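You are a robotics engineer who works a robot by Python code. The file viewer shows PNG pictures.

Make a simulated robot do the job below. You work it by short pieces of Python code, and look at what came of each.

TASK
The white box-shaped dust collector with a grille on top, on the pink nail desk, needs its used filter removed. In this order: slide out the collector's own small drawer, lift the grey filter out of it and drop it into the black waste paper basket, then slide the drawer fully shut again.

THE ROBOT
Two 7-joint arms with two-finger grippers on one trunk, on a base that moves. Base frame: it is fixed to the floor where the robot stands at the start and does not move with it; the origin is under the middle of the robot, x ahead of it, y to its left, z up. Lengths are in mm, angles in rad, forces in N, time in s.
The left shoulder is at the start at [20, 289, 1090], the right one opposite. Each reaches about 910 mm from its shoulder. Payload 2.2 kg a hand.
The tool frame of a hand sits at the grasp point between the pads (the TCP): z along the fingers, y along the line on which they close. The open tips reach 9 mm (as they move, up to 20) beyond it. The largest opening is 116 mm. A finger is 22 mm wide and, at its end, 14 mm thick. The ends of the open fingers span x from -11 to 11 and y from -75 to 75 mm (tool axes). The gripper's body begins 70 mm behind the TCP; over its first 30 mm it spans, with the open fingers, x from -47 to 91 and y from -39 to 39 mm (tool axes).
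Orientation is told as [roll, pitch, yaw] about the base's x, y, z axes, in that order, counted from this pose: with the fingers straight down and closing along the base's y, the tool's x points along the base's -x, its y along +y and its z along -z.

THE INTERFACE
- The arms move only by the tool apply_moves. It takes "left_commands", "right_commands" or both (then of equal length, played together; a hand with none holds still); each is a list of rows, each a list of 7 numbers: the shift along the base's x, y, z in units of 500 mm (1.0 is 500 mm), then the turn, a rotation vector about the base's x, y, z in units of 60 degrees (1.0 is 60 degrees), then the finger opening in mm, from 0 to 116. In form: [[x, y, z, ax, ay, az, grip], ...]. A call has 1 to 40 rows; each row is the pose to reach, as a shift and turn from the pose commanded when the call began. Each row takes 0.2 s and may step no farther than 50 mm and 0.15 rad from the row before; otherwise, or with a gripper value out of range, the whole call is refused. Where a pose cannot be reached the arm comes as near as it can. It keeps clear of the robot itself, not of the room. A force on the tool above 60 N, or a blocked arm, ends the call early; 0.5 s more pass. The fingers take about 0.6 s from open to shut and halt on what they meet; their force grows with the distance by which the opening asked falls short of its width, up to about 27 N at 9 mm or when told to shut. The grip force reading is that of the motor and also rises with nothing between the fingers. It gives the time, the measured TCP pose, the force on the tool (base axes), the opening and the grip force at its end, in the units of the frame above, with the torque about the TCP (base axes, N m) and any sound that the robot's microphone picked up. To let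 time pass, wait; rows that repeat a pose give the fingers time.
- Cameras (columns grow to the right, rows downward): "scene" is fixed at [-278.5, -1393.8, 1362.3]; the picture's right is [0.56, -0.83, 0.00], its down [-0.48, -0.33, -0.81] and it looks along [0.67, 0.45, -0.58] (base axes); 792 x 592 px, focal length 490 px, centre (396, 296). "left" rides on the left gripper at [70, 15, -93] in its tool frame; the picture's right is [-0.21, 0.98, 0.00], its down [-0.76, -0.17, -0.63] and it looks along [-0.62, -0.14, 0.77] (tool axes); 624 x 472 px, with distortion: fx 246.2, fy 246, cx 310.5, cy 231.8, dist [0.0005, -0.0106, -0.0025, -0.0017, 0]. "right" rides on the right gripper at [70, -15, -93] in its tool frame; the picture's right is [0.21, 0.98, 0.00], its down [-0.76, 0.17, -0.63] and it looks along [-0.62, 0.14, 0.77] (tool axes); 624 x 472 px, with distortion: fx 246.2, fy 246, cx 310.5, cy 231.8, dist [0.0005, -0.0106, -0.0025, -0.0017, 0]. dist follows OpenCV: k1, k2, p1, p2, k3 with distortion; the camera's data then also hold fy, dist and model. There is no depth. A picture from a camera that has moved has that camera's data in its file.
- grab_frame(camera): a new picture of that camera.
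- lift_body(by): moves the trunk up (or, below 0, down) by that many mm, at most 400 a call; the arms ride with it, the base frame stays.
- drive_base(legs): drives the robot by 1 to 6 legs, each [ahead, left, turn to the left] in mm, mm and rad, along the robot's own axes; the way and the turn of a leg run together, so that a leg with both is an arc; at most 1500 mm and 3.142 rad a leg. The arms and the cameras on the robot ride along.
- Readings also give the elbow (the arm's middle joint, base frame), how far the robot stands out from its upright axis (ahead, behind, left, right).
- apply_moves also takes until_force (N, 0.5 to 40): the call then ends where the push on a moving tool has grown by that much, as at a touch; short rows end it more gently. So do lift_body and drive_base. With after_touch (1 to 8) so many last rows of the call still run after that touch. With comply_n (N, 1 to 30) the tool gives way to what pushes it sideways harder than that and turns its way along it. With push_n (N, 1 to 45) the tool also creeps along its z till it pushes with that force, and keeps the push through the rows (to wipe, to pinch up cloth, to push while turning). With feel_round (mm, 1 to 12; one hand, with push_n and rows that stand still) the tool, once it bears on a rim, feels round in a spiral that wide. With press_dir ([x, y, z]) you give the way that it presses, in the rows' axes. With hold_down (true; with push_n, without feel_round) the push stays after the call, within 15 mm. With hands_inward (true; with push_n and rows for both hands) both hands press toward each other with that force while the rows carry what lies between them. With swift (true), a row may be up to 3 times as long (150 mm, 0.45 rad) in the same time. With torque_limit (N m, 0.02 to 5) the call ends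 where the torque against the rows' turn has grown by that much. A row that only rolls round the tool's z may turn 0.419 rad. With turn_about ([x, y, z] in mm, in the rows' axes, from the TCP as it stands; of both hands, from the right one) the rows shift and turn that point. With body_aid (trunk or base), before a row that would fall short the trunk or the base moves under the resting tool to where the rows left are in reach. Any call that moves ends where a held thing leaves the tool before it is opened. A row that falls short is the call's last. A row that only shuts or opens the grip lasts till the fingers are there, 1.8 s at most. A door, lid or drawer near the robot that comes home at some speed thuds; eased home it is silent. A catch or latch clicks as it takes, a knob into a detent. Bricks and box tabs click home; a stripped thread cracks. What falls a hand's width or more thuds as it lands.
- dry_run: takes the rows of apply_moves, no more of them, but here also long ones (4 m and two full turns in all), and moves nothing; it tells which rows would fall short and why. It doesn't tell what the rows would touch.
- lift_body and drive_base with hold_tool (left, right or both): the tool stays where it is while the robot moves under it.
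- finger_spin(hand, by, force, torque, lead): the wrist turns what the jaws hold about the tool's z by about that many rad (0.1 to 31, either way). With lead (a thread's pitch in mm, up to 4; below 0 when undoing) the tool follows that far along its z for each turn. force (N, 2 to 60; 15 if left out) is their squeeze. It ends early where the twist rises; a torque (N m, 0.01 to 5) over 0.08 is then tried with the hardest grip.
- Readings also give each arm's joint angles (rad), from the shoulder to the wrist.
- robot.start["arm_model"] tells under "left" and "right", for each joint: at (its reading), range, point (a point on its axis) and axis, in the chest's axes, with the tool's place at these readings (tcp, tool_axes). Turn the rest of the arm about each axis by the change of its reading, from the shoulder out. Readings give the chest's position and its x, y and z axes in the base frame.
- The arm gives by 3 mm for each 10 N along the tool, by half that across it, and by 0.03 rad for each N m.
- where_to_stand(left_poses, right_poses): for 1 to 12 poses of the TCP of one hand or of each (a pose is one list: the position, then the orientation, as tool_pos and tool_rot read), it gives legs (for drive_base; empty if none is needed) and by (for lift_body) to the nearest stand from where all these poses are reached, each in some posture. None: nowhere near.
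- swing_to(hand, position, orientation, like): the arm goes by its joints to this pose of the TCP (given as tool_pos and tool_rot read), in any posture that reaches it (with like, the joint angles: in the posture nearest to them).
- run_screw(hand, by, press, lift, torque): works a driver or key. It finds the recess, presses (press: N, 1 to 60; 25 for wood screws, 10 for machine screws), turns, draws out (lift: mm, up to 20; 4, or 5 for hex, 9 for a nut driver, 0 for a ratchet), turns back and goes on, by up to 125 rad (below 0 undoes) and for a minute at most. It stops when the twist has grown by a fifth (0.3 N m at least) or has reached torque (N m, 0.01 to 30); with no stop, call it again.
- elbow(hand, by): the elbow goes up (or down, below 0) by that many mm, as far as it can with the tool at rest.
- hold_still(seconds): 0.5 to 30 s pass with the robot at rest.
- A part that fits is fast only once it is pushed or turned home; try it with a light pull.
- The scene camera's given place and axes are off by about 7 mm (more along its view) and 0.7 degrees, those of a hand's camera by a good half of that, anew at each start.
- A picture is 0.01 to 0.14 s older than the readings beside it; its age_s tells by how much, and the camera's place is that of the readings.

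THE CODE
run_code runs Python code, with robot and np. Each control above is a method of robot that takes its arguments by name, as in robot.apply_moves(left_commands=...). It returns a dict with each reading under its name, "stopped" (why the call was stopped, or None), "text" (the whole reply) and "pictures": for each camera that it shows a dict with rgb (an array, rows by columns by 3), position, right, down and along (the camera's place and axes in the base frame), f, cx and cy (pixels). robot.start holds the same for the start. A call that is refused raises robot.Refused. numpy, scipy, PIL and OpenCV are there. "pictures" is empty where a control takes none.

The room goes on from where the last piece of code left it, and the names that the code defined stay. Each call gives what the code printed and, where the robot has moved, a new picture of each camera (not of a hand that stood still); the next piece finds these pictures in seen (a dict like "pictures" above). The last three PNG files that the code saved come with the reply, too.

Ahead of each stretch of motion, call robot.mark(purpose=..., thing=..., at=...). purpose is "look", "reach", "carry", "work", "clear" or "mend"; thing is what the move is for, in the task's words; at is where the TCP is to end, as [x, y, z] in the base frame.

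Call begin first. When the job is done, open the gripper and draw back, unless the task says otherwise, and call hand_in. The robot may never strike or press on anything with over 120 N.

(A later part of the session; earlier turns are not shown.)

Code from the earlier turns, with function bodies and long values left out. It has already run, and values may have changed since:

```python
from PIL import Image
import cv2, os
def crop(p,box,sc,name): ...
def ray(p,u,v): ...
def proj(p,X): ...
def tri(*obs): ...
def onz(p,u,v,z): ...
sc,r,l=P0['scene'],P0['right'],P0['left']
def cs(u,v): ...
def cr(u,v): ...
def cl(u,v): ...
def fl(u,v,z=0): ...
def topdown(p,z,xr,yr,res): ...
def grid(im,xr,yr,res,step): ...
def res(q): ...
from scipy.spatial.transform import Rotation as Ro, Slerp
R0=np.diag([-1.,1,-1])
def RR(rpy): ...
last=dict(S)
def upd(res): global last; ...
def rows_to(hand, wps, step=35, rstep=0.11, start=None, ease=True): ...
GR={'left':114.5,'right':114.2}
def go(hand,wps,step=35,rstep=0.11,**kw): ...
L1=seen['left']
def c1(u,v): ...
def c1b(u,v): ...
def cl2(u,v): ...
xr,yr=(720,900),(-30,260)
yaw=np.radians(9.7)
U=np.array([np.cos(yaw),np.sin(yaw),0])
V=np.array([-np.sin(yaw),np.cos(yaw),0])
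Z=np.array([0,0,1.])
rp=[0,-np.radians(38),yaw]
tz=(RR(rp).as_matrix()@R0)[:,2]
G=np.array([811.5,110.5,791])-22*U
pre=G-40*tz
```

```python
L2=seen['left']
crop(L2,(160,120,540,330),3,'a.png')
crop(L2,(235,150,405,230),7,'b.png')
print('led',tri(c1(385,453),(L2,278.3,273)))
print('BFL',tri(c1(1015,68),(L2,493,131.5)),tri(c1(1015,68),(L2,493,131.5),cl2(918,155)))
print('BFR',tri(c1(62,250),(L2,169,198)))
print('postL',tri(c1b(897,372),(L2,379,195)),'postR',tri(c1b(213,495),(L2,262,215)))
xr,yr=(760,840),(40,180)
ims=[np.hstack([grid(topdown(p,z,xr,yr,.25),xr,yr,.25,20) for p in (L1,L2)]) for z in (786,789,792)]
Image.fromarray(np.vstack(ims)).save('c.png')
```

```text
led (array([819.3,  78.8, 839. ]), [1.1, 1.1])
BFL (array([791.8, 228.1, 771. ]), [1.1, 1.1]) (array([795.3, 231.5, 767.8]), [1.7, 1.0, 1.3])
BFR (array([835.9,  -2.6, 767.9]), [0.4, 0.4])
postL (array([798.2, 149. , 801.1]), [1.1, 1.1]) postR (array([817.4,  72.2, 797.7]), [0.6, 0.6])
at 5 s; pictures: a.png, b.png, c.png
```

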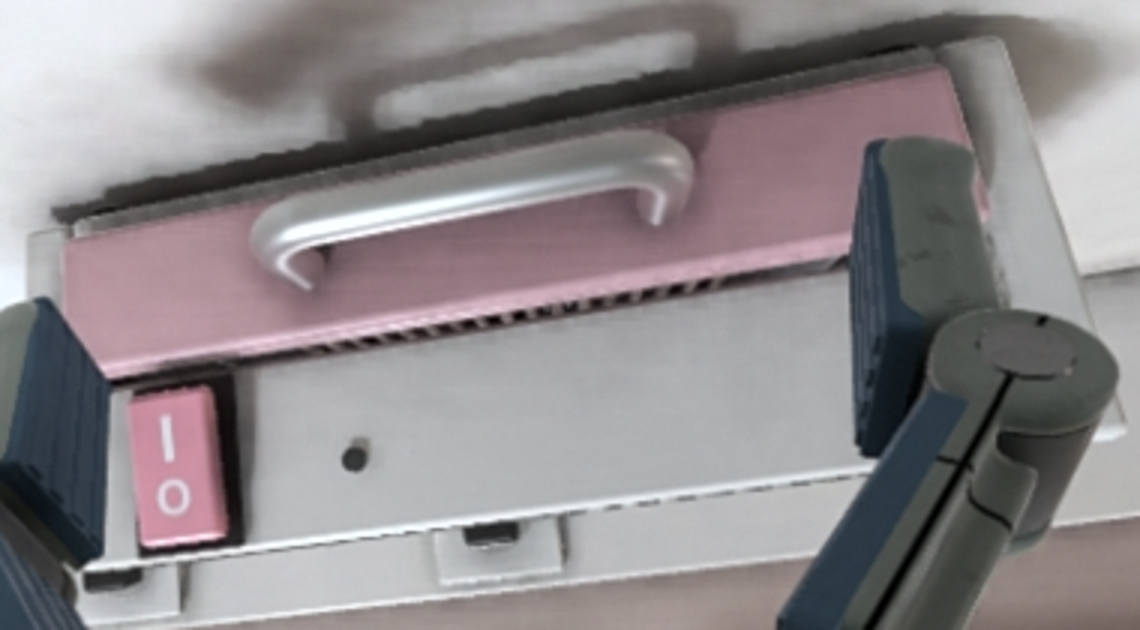

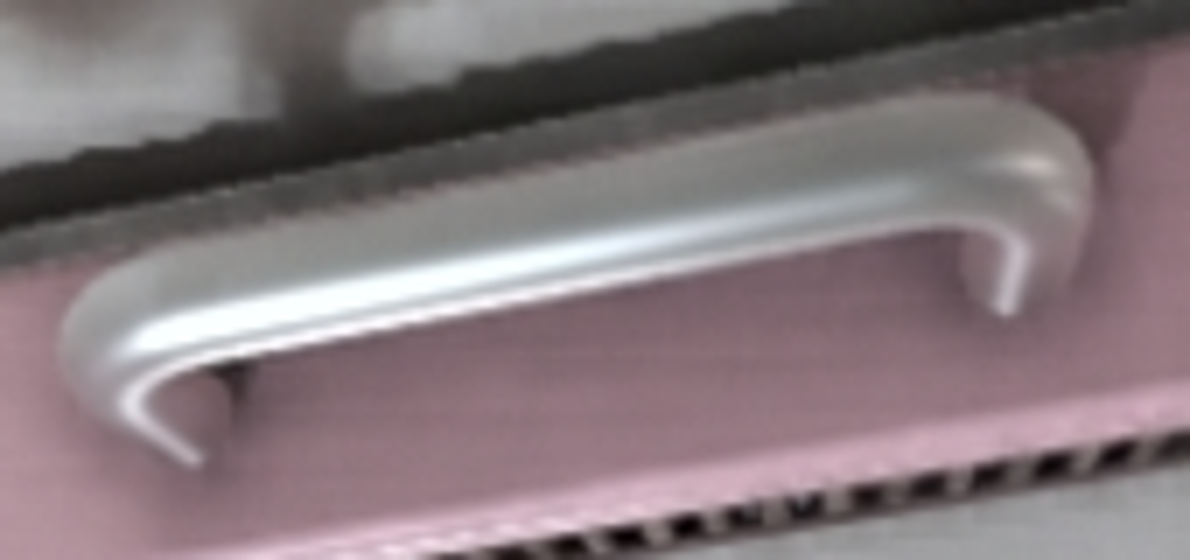

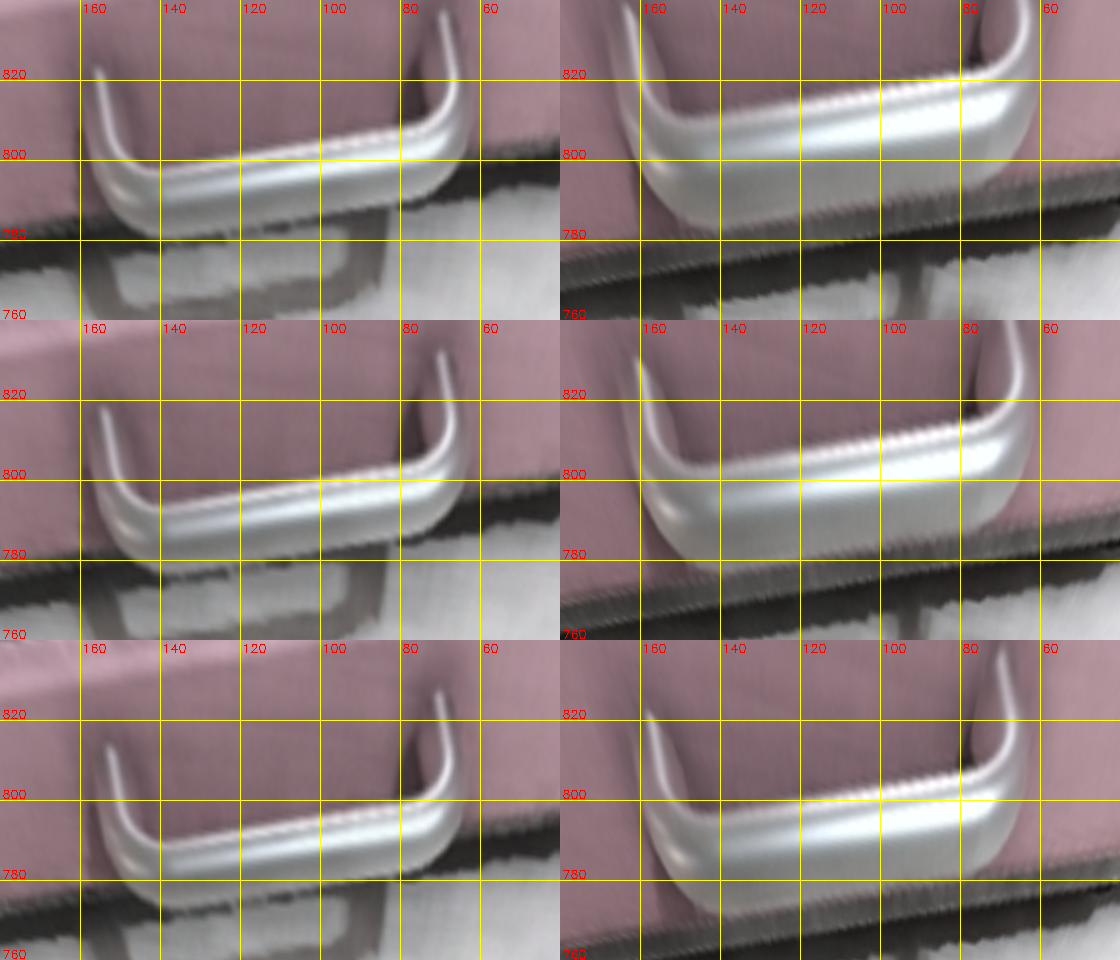

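```python
def toolpt(hand,t,st=None):
    st=st or last
    return np.array(st[hand+'_tool_pos'])+RR(st[hand+'_tool_rot']).as_matrix()@R0@np.array(t,float)
im=cv2.resize(L2['rgb'],None,fx=3,fy=3,interpolation=cv2.INTER_CUBIC)
for sy in (-1,1):
    pts=[proj(L2,toolpt('left',[x,sy*57.25,z])) for x,z in [(11,-20),(11,9),(-11,9),(-11,-20)]]
    print(np.round(pts,1))
    cv2.polylines(im,[((np.array(pts)+.5)*3).astype(np.int32)],False,(255,255,0),1)
Image.fromarray(im[400:1050,350:1550]).save('a.png')
```

```text
[[167.3 255. ]
 [193.  214.5]
 [213.1 245.9]
 [194.3 287.7]]
[[459.8 205.3]
 [429.2 169.4]
 [425.4 209.7]
 [451.  249.7]]
at 5 s; pictures: a.png
```

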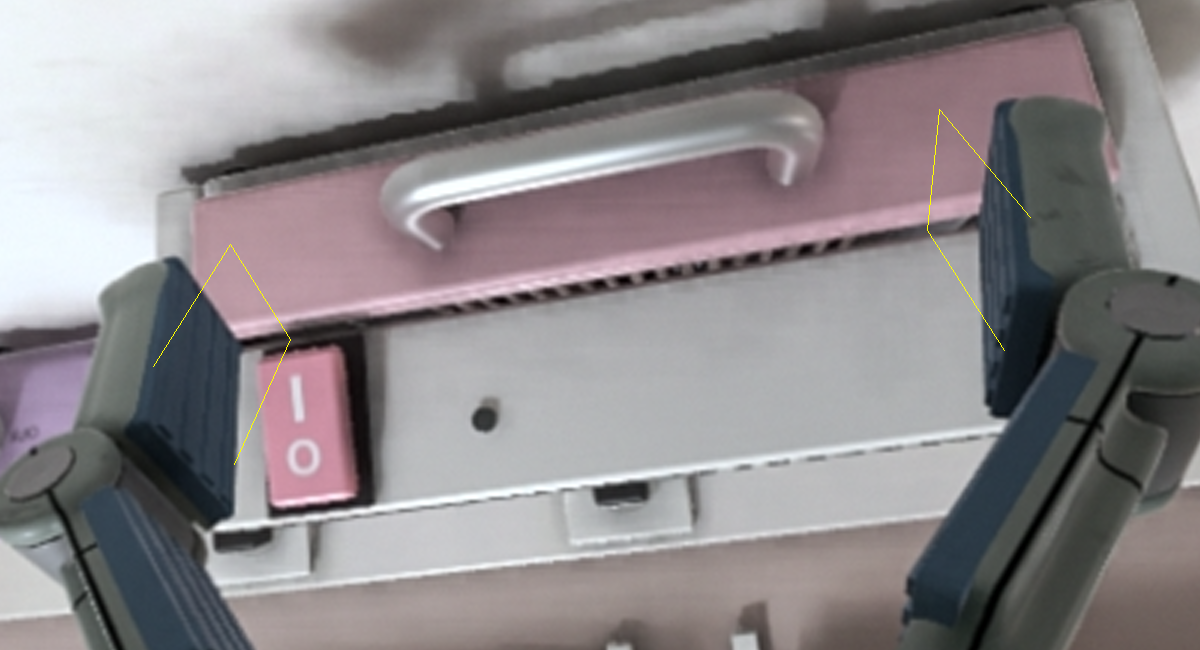

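```python
G=np.array([808.5,111.3,793])-20*U
robot.mark(purpose='reach',thing="the dust collector's drawer handle",at=G.tolist())
res3=go('left',[(G,rp,116)],step=10,until_force=6)
if res3['stopped'] is None:
    res3=upd(robot.apply_moves(left_commands=[[0,0,0,0,0,0,70]])); GR['left']=70; print(res3['text'])
```

```text
t: 7.1
left_tool_pos: [791.1, 108.7, 791.3]
left_tool_rot: [-0.003, -0.663, 0.166]
left_contact_force: [0.4, -0.8, -0.7]
left_moment: [-0.04, 0.06, 0.03]
left_width: 114.5
left_grasp_force: 0.0
left_joint angles: [1.7, -0.332, -0.056, 0.658, -0.469, -0.483, 0.874]
left_elbow: [365.6, 170.7, 1102.8]
right_tool_pos: [558.9, -179.5, 985.6]
right_tool_rot: [0.001, 0.002, 0.0]
right_contact_force: [-0.9, -0.2, 0.7]
right_moment: [-0.04, -0.01, -0.02]
right_width: 114.2
right_grasp_force: 0.0
right_joint angles: [2.452, 0.035, 0.349, 1.501, -0.295, -1.005, 0.414]
right_elbow: [274.4, -292.4, 1351.6]
left joints allow a turn about the tool's z of: [4.014, -1.571]
trunk travel left (down, up): [-233.0, 257.0]
robot x, y, heading: [0.3, -5.1, 0.0]
stands out: [816.0, 274.0, 361.0, 356.0]
chest position: [4.9, 0.0, 1089.3]
chest axes: [[1.0, 0.0, -0.0052], [0.0, 1.0, 0.0009], [0.0052, -0.0009, 1.0]]
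t: 7.9
left_tool_pos: [790.2, 110.2, 791.2]
left_tool_rot: [0.003, -0.658, 0.169]
left_contact_force: [-1.6, 1.4, 0.1]
left_mean force: [-0.84, 0.82, 0.04]
left_moment: [0.02, -0.03, 0.1]
left_width: 86.4
left_grasp_force: 26.4
left_joint angles: [1.698, -0.333, -0.061, 0.656, -0.468, -0.494, 0.881]
left_elbow: [365.8, 169.7, 1106.1]
right_tool_pos: [557.7, -178.7, 986.1]
right_tool_rot: [0.001, 0.002, 0.0]
right_contact_force: [0.3, 0.6, -0.1]
right_mean force: [0.03, 0.04, -0.24]
right_moment: [-0.01, -0.02, -0.02]
right_width: 114.2
right_grasp_force: 0.1
right_joint angles: [2.452, 0.035, 0.349, 1.501, -0.295, -1.005, 0.414]
right_elbow: [274.3, -291.7, 1352.7]
left joints allow a turn about the tool's z of: [4.014, -1.571]
trunk travel left (down, up): [-233.0, 257.0]
robot x, y, heading: [0.3, -5.0, 0.0]
stands out: [818.0, 274.0, 361.0, 356.0]
chest position: [4.6, 0.4, 1089.3]
chest axes: [[1.0, 0.0001, -0.0049], [-0.0001, 1.0, 0.0005], [0.0049, -0.0005, 1.0]]
at 8 s; pictures: scene, left
```

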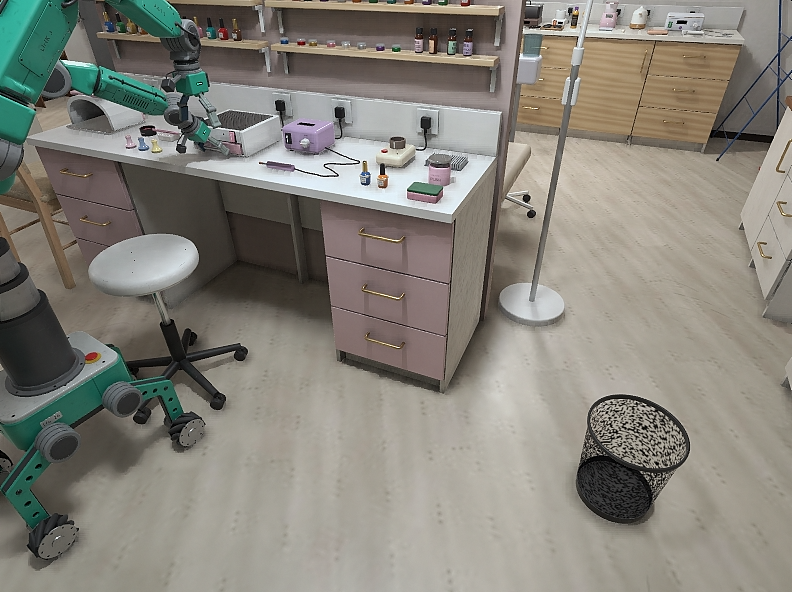

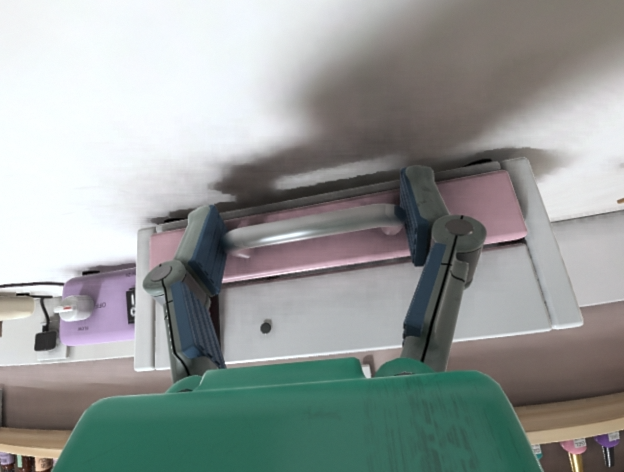

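```python
L3=seen['left']; SC3=seen['scene']; Gshut=np.array(last['left_tool_pos']); st3=dict(last)
rows=[list(-U*s/500)+[0,0,0,70] for s in np.arange(10,141,10)]
d=robot.dry_run(left_commands=rows); print(d['text'])
if 'every row' in d['text']:
    robot.mark(purpose='work',thing="the dust collector's drawer",at=(Gshut-140*U).tolist())
    res4=upd(robot.apply_moves(left_commands=rows,until_force=10)); print(res4['text'])
```

```text
every row is in reach
t: 15.5
left_tool_pos: [652.5, 85.8, 791.9]
left_tool_rot: [0.009, -0.66, 0.17]
left_contact_force: [-0.2, 0.4, -0.5]
left_moment: [0.43, 0.13, 0.29]
left_width: 86.4
left_grasp_force: 26.7
left_joint angles: [1.97, -0.119, 0.506, 1.45, -1.812, -0.651, 1.974]
left_elbow: [360.9, 230.0, 1204.1]
right_tool_pos: [558.0, -179.0, 985.9]
right_tool_rot: [0.001, 0.002, 0.0]
right_contact_force: [-1.0, 0.3, 0.2]
right_moment: [0.01, 0.01, -0.01]
right_width: 114.2
right_grasp_force: 0.0
right_joint angles: [2.452, 0.035, 0.347, 1.499, -0.291, -1.005, 0.41]
right_elbow: [273.3, -290.3, 1354.2]
left joints allow a turn about the tool's z of: [4.887, -1.92]
trunk travel left (down, up): [-233.0, 257.0]
robot x, y, heading: [0.3, -5.1, 0.0]
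stands out: [681.0, 274.0, 352.0, 355.0]
chest position: [4.8, 0.2, 1089.1]
chest axes: [[1.0, 0.0, -0.0051], [0.0, 1.0, 0.0007], [0.0051, -0.0007, 1.0]]
at 16 s; pictures: scene, left
```

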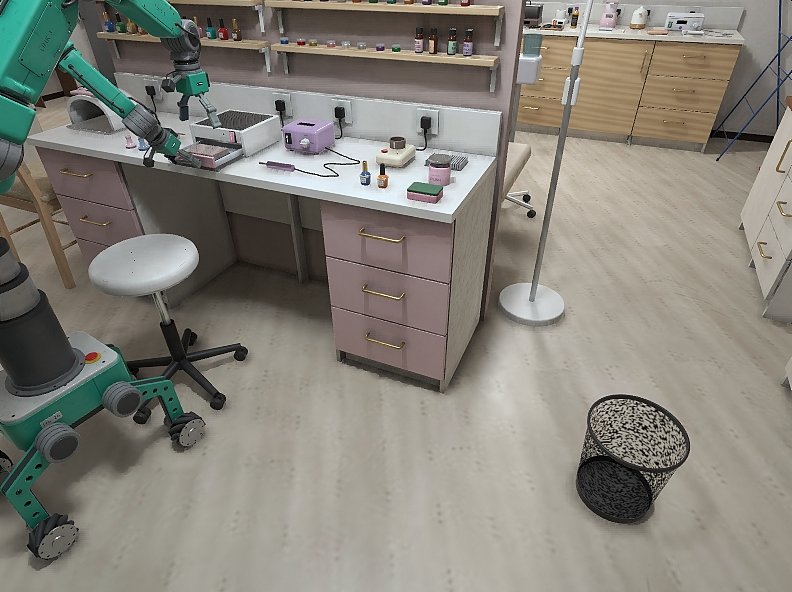

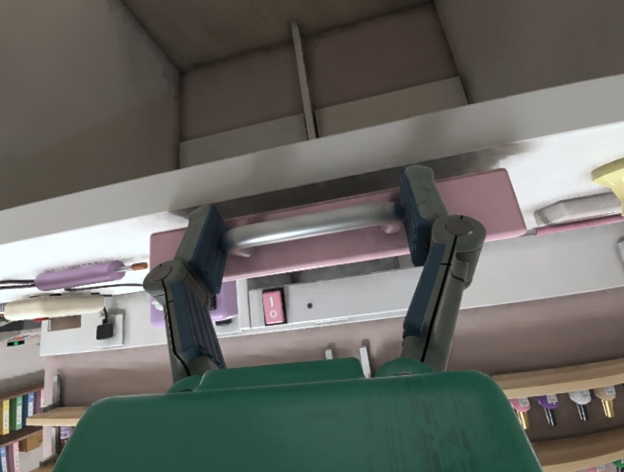

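```python
L4=seen['left']; SC4=seen['scene']
R4=robot.grab_frame(camera='right')['pictures']['right']
Image.fromarray(R4['rgb']).save('c.png')
def avg(cam,n=5):
    ps=[robot.grab_frame(camera=cam)['pictures'][cam] for _ in range(n)]
    p=dict(ps[-1]); p['rgb']=np.mean([q['rgb'] for q in ps],0).round().astype(np.uint8); return p
crop(SC4,(165,110,275,185),10,'a.png')
crop(R4,(340,200,520,340),6,'b.png')
```

```text
at 16 s; pictures: c.png, a.png, b.png
```

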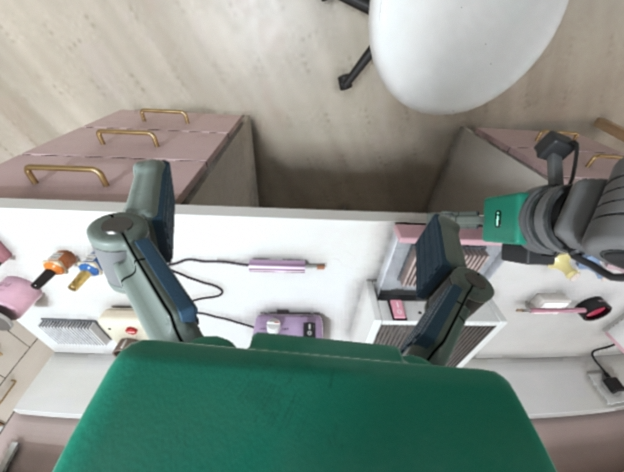

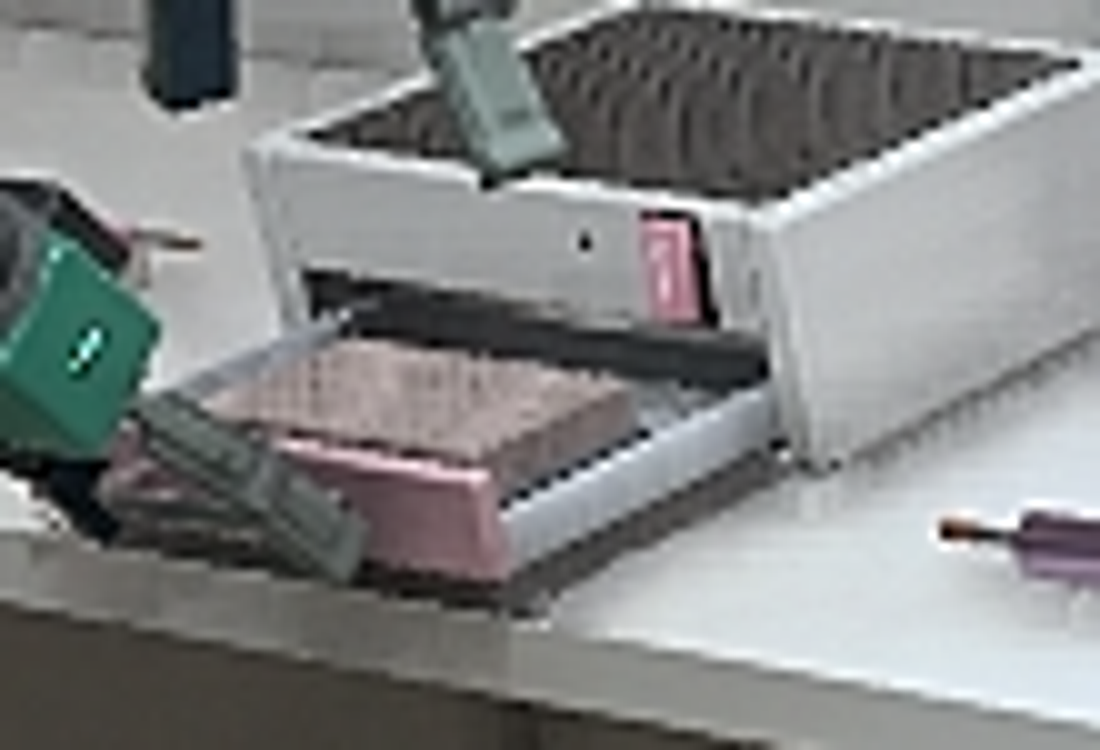

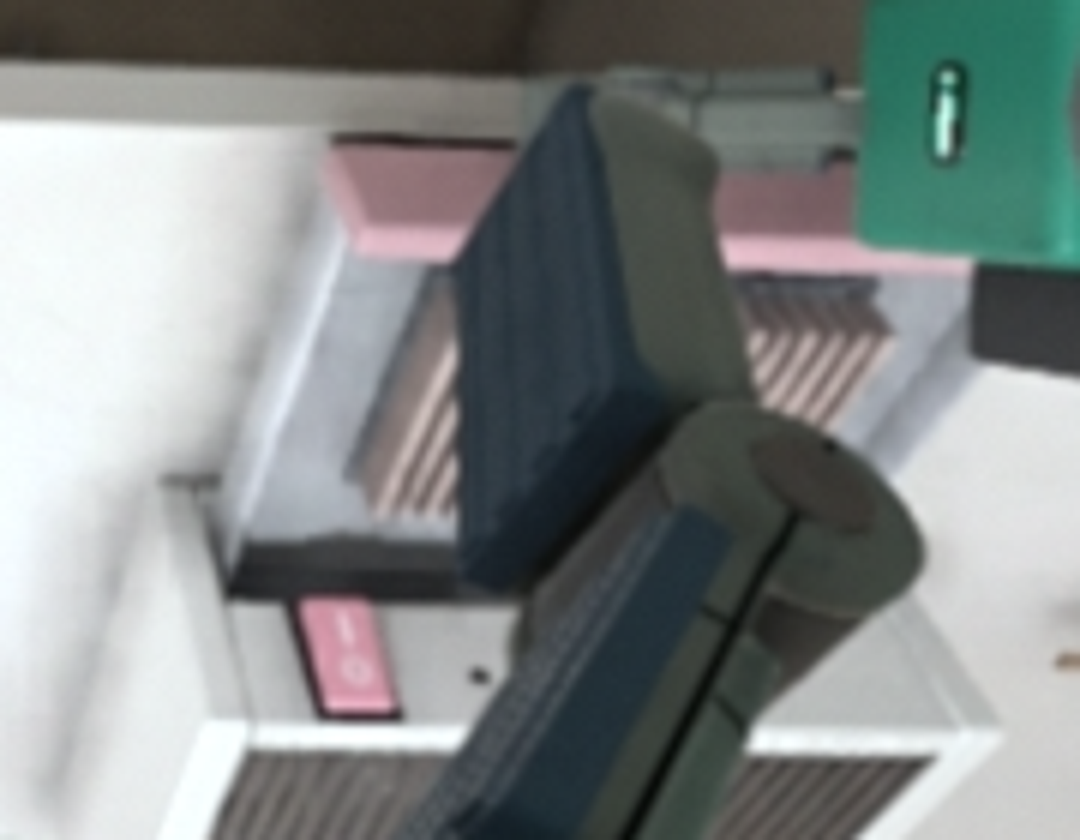

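```python
F0=np.array([810.,112.5,0])  # drawer face centre when shut
def uv(X): X=np.array(X)-F0; return np.array([X@U,X@V,X[2]]).round(1)
def W(u,v,z): return F0+u*U+v*V+z*Z
def r4(u,v): return (R4,340+u/6-.5,200+v/6-.5)
def s4(u,v): return (SC4,165+u/10-.5,110+v/10-.5)
for z in (795,800,805):
    print(z,[uv(onz(*r4(*a),z)) for a in [(372,520),(450,338),(895,335)]])
print('base',[uv(onz(*r4(*a),775)) for a in [(345,478),(878,280)]])
print('front top',[uv(onz(*r4(*a),806)) for a in [(362,230),(352,258),(960,270)]])
print('box',uv(onz(*r4(208,720),849)),uv(onz(*r4(1003,733),849)))
print('tri',uv(tri(r4(372,520),s4(632,383))[0]),uv(tri(r4(362,230),s4(487,478))[0]),uv(tri(r4(208,720),s4(775,220))[0]))
print('scene',[uv(onz(*s4(*a),788)) for a in [(632,383),(350,338),(205,405),(480,455)]],uv(onz(*s4(487,478),795)),uv(onz(*s4(775,220),837)))
```

```text
795 [array([-16.7, -66.9, 795. ]), array([-94.5, -67.8, 795. ]), array([-100.7,   53.8,  795. ])]
800 [array([-22.8, -70.2, 800. ]), array([-99.3, -71. , 800. ]), array([-105.3,   48.4,  800. ])]
805 [array([-29.1, -73.3, 805. ]), array([-104.1,  -74.2,  805. ]), array([-110.1,   43.2,  805. ])]
base [array([-12.4, -68.6, 775. ]), array([-102.9,   59.2,  775. ])]
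front top [array([-140.6, -108.2,  806. ]), array([-131.5, -108.1,  806. ]), array([-134.1,   47.1,  806. ])]
box [   7.7 -123.2  849. ] [  6.8 112.5 849. ]
tri [ -2.4 -55.5 778.1] [-127.   -98.5  788.3] [  12.9 -118.9  840.2]
scene [array([-34. , -79.9, 788. ]), array([-37.3,  42.6, 788. ]), array([-111.9,   38.8,  788. ]), array([-111.7,  -80.9,  788. ])] [-142.5 -112.7  795. ] [   8.6 -118.5  837. ]
at 16 s; pictures: none, as the robot has not moved
```

```python
rows=[list(-U*s/500)+[0,0,0,70] for s in np.arange(3,25,3)]
robot.mark(purpose='work',thing="the dust collector's drawer",at=(Gshut-164*U).tolist())
res5=upd(robot.apply_moves(left_commands=rows,until_force=4)); print(res5['text'])
print(uv(last['left_tool_pos'])-uv(Gshut))
```

```text
t: 16.5
left_tool_pos: [652.0, 85.7, 791.9]
left_tool_rot: [0.007, -0.661, 0.169]
left_contact_force: [0.6, 0.7, 0.1]
left_moment: [-0.04, 0.01, 0.06]
left_width: 86.4
left_grasp_force: 26.7
left_joint angles: [1.972, -0.12, 0.506, 1.452, -1.81, -0.649, 1.976]
left_elbow: [360.2, 230.1, 1205.9]
right_tool_pos: [558.0, -178.6, 985.9]
right_tool_rot: [0.001, 0.002, 0.0]
right_contact_force: [1.2, 0.0, 0.2]
right_moment: [-0.02, -0.02, 0.02]
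right_width: 114.2
right_grasp_force: 0.1
right_joint angles: [2.452, 0.035, 0.347, 1.501, -0.291, -1.005, 0.41]
right_elbow: [272.9, -290.6, 1351.4]
left joints allow a turn about the tool's z of: [5.061, -1.92]
trunk travel left (down, up): [-233.0, 257.0]
robot x, y, heading: [0.3, -5.1, 0.0]
stands out: [680.0, 274.0, 352.0, 355.0]
chest position: [6.1, 0.5, 1089.5]
chest axes: [[1.0, 0.0, -0.0052], [0.0, 1.0, 0.0004], [0.0052, -0.0004, 1.0]]
stopped in row 2 (left hand): the force on the tool changed by as much as was asked; the commanded pose now lies on the row's line, as far along as the tool got
[-140.4   -0.9    0.7]
at 16 s; pictures: scene
```

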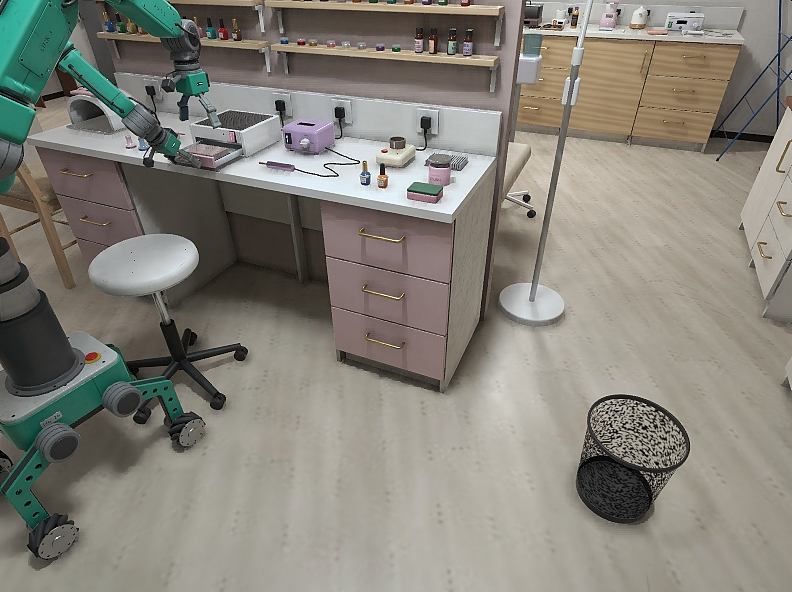

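```python
rows=[list(-U*s/500)+[0,0,0,70] for s in np.arange(3,25,3)]
res5=upd(robot.apply_moves(left_commands=rows,until_force=10)); print(res5['text'])
print(uv(last['left_tool_pos'])-uv(Gshut))
R5=robot.grab_frame(camera='right')['pictures']['right']
crop(R5,(340,200,520,340),6,'b.png')
```

```text
t: 17.7
left_tool_pos: [650.4, 85.6, 792.4]
left_tool_rot: [0.005, -0.66, 0.169]
left_contact_force: [1.7, 3.5, 0.4]
left_moment: [-0.52, -0.15, -0.44]
left_width: 86.4
left_grasp_force: 27.0
left_joint angles: [1.976, -0.12, 0.503, 1.457, -1.817, -0.646, 1.986]
left_elbow: [361.2, 232.1, 1205.1]
right_tool_pos: [558.1, -178.4, 985.8]
right_tool_rot: [0.001, 0.002, 0.0]
right_contact_force: [0.8, 0.0, -0.5]
right_moment: [0.02, 0.0, -0.02]
right_width: 114.2
right_grasp_force: 0.0
right_joint angles: [2.452, 0.035, 0.347, 1.501, -0.291, -1.005, 0.41]
right_elbow: [272.9, -290.6, 1351.4]
left joints allow a turn about the tool's z of: [5.061, -1.92]
trunk travel left (down, up): [-233.0, 257.0]
robot x, y, heading: [0.3, -5.1, 0.0]
stands out: [680.0, 274.0, 352.0, 354.0]
chest position: [6.3, 0.7, 1089.5]
chest axes: [[1.0, 0.0, -0.0054], [0.0, 1.0, 0.0001], [0.0054, -0.0001, 1.0]]
stopped in row 3 (left hand): the force on the tool changed by as much as was asked; the commanded pose now lies on the row's line, as far along as the tool got
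[-142.    -0.7    1.2]
at 18 s; pictures: scene, b.png
```

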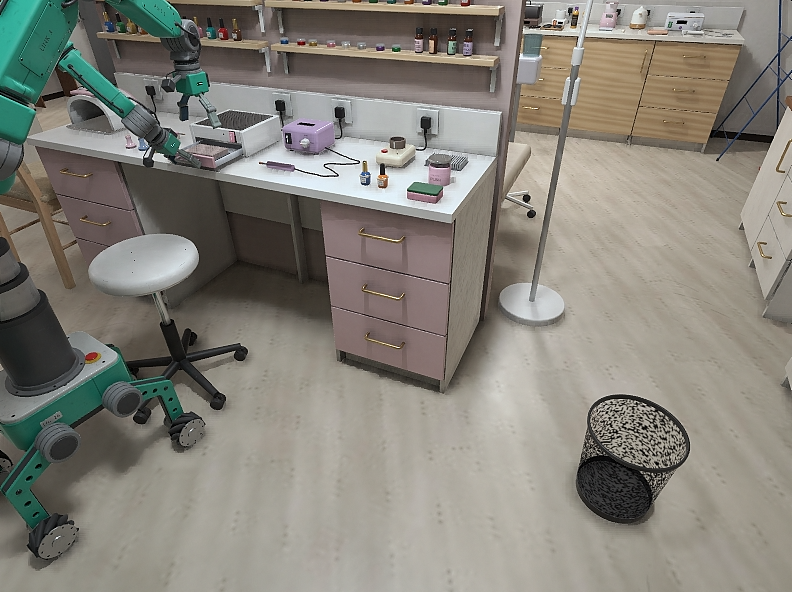

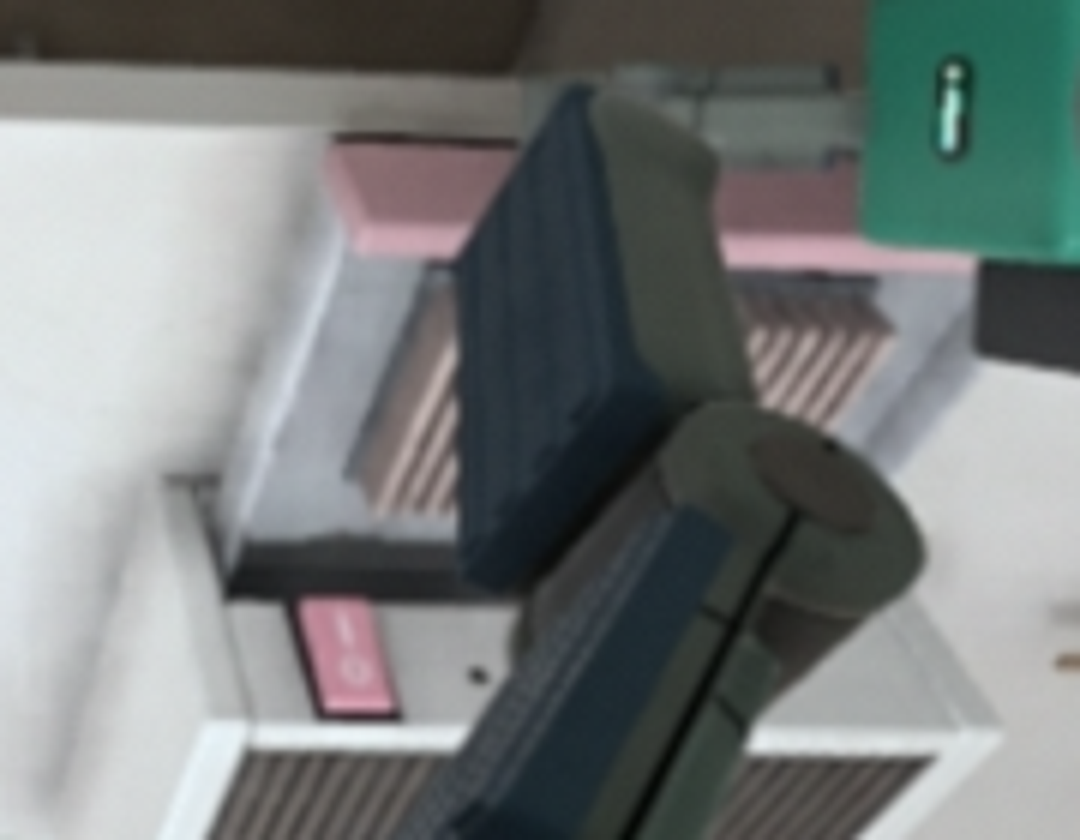

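```python
def intool(p,st,u,v,x):
    o,d=ray(p,u,v); Rm=RR(st['left_tool_rot']).as_matrix()@R0
    o=Rm.T@(o-st['left_tool_pos']); d=Rm.T@d
    return (o+d*(x-o[0])/d[0]).round(1)
for a in [(406,167),(432,169),(459,225),(486,232),(432,228),(213,206),(190,212),(143,285),(160,272),(186,268)]:
    print(a,intool(L3,st3,*a,11))
def rpy_f(side,lean):
    # closing along U, camera on the -V side; side: wrist toward +V; lean: wrist toward the robot
    q=Ro.from_rotvec(-V*np.radians(lean))*Ro.from_rotvec(-U*np.radians(side))*Ro.from_euler('z',yaw+np.pi/2)
    return q.as_euler('xyz')
for side,lean in [(0,0),(20,0),(30,0),(20,5),(30,5),(20,10),(30,10),(20,15)]:
    q=rpy_f(side,lean); tzz=(RR(q).as_matrix()@R0)[:,2]
    rows=rows_to('left',[(W(-170,0,880),rp,100),(W(-80,0,900),q,95),(W(-64,-12,795),q,95)],step=45,rstep=.14)
    print(side,lean,(W(-64,-12,795)-207*tzz).round(),robot.dry_run(left_commands=rows)['text'])
```

```text
(406, 167) [11.  48.9 16.1]
(432, 169) [11.  58.5  9.6]
(459, 225) [ 11.   52.5 -30. ]
(486, 232) [ 11.   58.2 -35.2]
(432, 228) [ 11.   44.1 -29.3]
(213, 206) [ 11.  -50.   14.6]
(190, 212) [ 11.  -62.5  12.9]
(143, 285) [ 11.  -62.2 -35.2]
(160, 272) [ 11.  -58.  -29.5]
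(186, 268) [ 11.  -46.8 -29.5]
0 0 [ 749.   90. 1002.] left hand would fall short: row 12, 13, 14, 15, 16, 17 (row 12: the arm is stretched; short by 5.0 mm and 0.052 rad; no clear posture reaches the last pose from here; it does with the base 200.0 mm ahead and 0.0 to the left; with body_aid the robot looks for a place from which the rows are in reach)
20 0 [737. 160. 990.] left hand would fall short: row 15, 16, 17, 18 (row 15: the arm is stretched; short by 5.0 mm and 0.07 rad; no clear posture reaches the last pose from here; it does with the base 100.0 mm ahead and 0.0 to the left; it does with the tool turned by [0.087, -0.489, 0.175] rad about the base axes; with body_aid the robot looks for a place from which the rows are in reach)
30 0 [731. 192. 974.] left hand would fall short: row 17, 18, 19 (row 17: the arm is stretched; short by 8.0 mm and 0.0 rad; no clear posture reaches the last pose from here; it does with the base 100.0 mm ahead and 0.0 to the left; it does with the tool turned by [0.07, -0.454, 0.262] rad about the base axes; with body_aid the robot looks for a place from which the rows are in reach)
20 5 [720. 157. 989.] left hand would fall short: row 17, 18 (row 17: the arm is stretched; short by 13.0 mm and 0.0 rad; no clear posture reaches the last pose from here; it does with the base 100.0 mm ahead and 0.0 to the left; it does with the tool turned by [0.07, -0.489, 0.175] rad about the base axes; with body_aid the robot looks for a place from which the rows are in reach)
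30 5 [716. 189. 974.] left hand would fall short: row 19 (row 19: the arm is stretched; short by 21.0 mm and 0.0 rad; the last pose is in reach with the trunk moved by -50.0 mm; with body_aid the robot looks for a place from which the rows are in reach)
20 10 [704. 154. 987.] every row is in reach
30 10 [701. 187. 972.] every row is in reach
20 15 [687. 151. 983.] every row is in reach
at 18 s; pictures: scene
```

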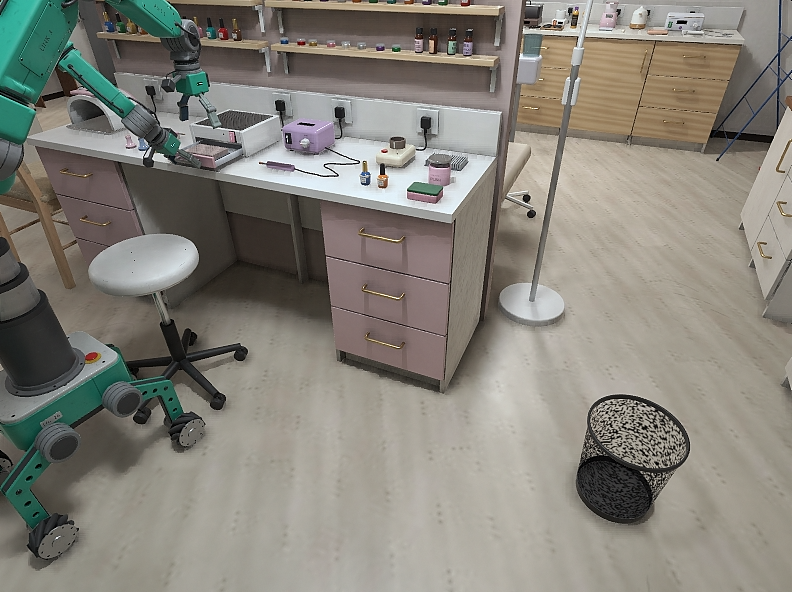

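```python
Gopen=np.array(last['left_tool_pos'])
rf=[0,0,yaw-np.pi/2]
wps=[(Gopen,last['left_tool_rot'],106),(Gopen-50*tz,rp,106),([570,200,960],rf,92)]
rows=rows_to('left',wps,step=25,rstep=.13)
d=robot.dry_run(left_commands=rows); print(len(rows),d['text'])
if 'every row' in d['text']:
    robot.mark(purpose='clear',thing="the dust collector's drawer handle",at=[570,200,960])
    upd(robot.apply_moves(left_commands=[[0,0,0,0,0,0,106]])); GR['left']=106
    res6=go('left',wps[1:],step=25,rstep=.13)
```

```text
17 every row is in reach
t: 22.9
left_tool_pos: [570.0, 199.7, 960.8]
left_tool_rot: [-0.001, -0.009, -1.404]
left_contact_force: [0.0, 0.8, -0.5]
left_moment: [0.02, 0.04, 0.0]
left_width: 90.8
left_grasp_force: 0.1
left_joint angles: [2.136, 0.422, 0.909, 1.485, -0.997, -1.255, -0.604]
left_elbow: [320.1, 415.4, 1259.2]
right_tool_pos: [558.8, -177.0, 987.9]
right_tool_rot: [-0.001, 0.002, 0.0]
right_contact_force: [0.7, -0.3, 0.4]
right_moment: [0.0, 0.0, -0.01]
right_width: 114.2
right_grasp_force: 0.0
right_joint angles: [2.45, 0.033, 0.347, 1.499, -0.291, -1.005, 0.41]
right_elbow: [275.8, -290.1, 1351.8]
left joints allow a turn about the tool's z of: [2.443, -4.363]
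trunk travel left (down, up): [-233.0, 257.0]
robot x, y, heading: [0.3, -5.1, 0.0]
stands out: [633.0, 274.0, 500.0, 353.0]
chest position: [5.0, 1.5, 1089.6]
chest axes: [[1.0, 0.0, -0.0048], [0.0, 1.0, -0.0006], [0.0048, 0.0006, 1.0]]
at 23 s; pictures: scene, left
```

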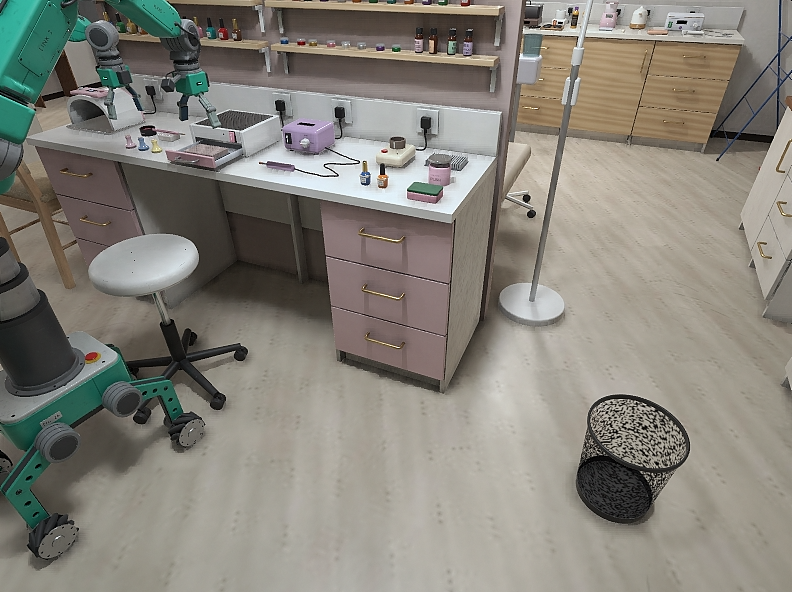

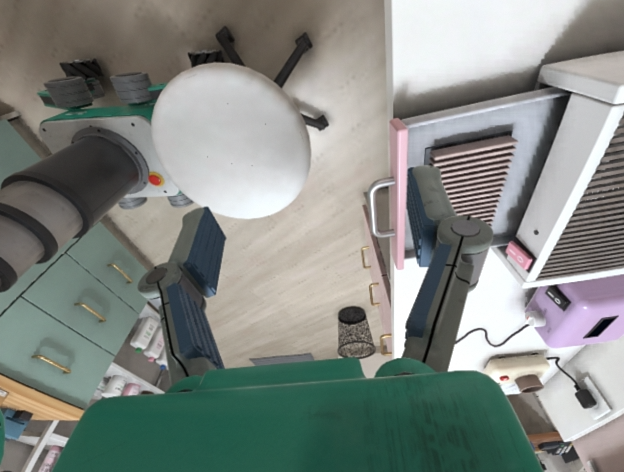

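```python
L6=seen['left']
xr,yr=(-1200,1200),(-2400,700)
Image.fromarray(grid(topdown(L6,0,xr,yr,2.5),xr,yr,2.5,200)).save('a.png')
crop(L6,(0,0,400,472),2.5,'b.png')
crop(L6,(360,70,600,300),4.5,'c.png')
print([onz(L6,*a,0) for a in [(15,115),(105,218),(150,266),(0,101)]])
print('casters',[onz(L6,*a,50) for a in [(224,35),(305,40),(322,122)]])
print('wheels',[onz(L6,*a,60) for a in [(60,66),(101,64),(190,54),(225,52)]])
```

```text
[array([-635.4,   69. ,    0. ]), array([-554.5, -455.4,    0. ]), array([-488.5, -833.7,    0. ]), array([-659.7,  125.2,    0. ])]
casters [array([300.3, 266. ,  50. ]), array([556.9, 240.6,  50. ]), array([606.1, -12.1,  50. ])]
wheels [array([-279. ,  219.2,   60. ]), array([-132.5,  214.1,   60. ]), array([178.4, 223.3,  60. ]), array([294.5, 222.6,  60. ])]
at 23 s; pictures: a.png, b.png, c.png
```

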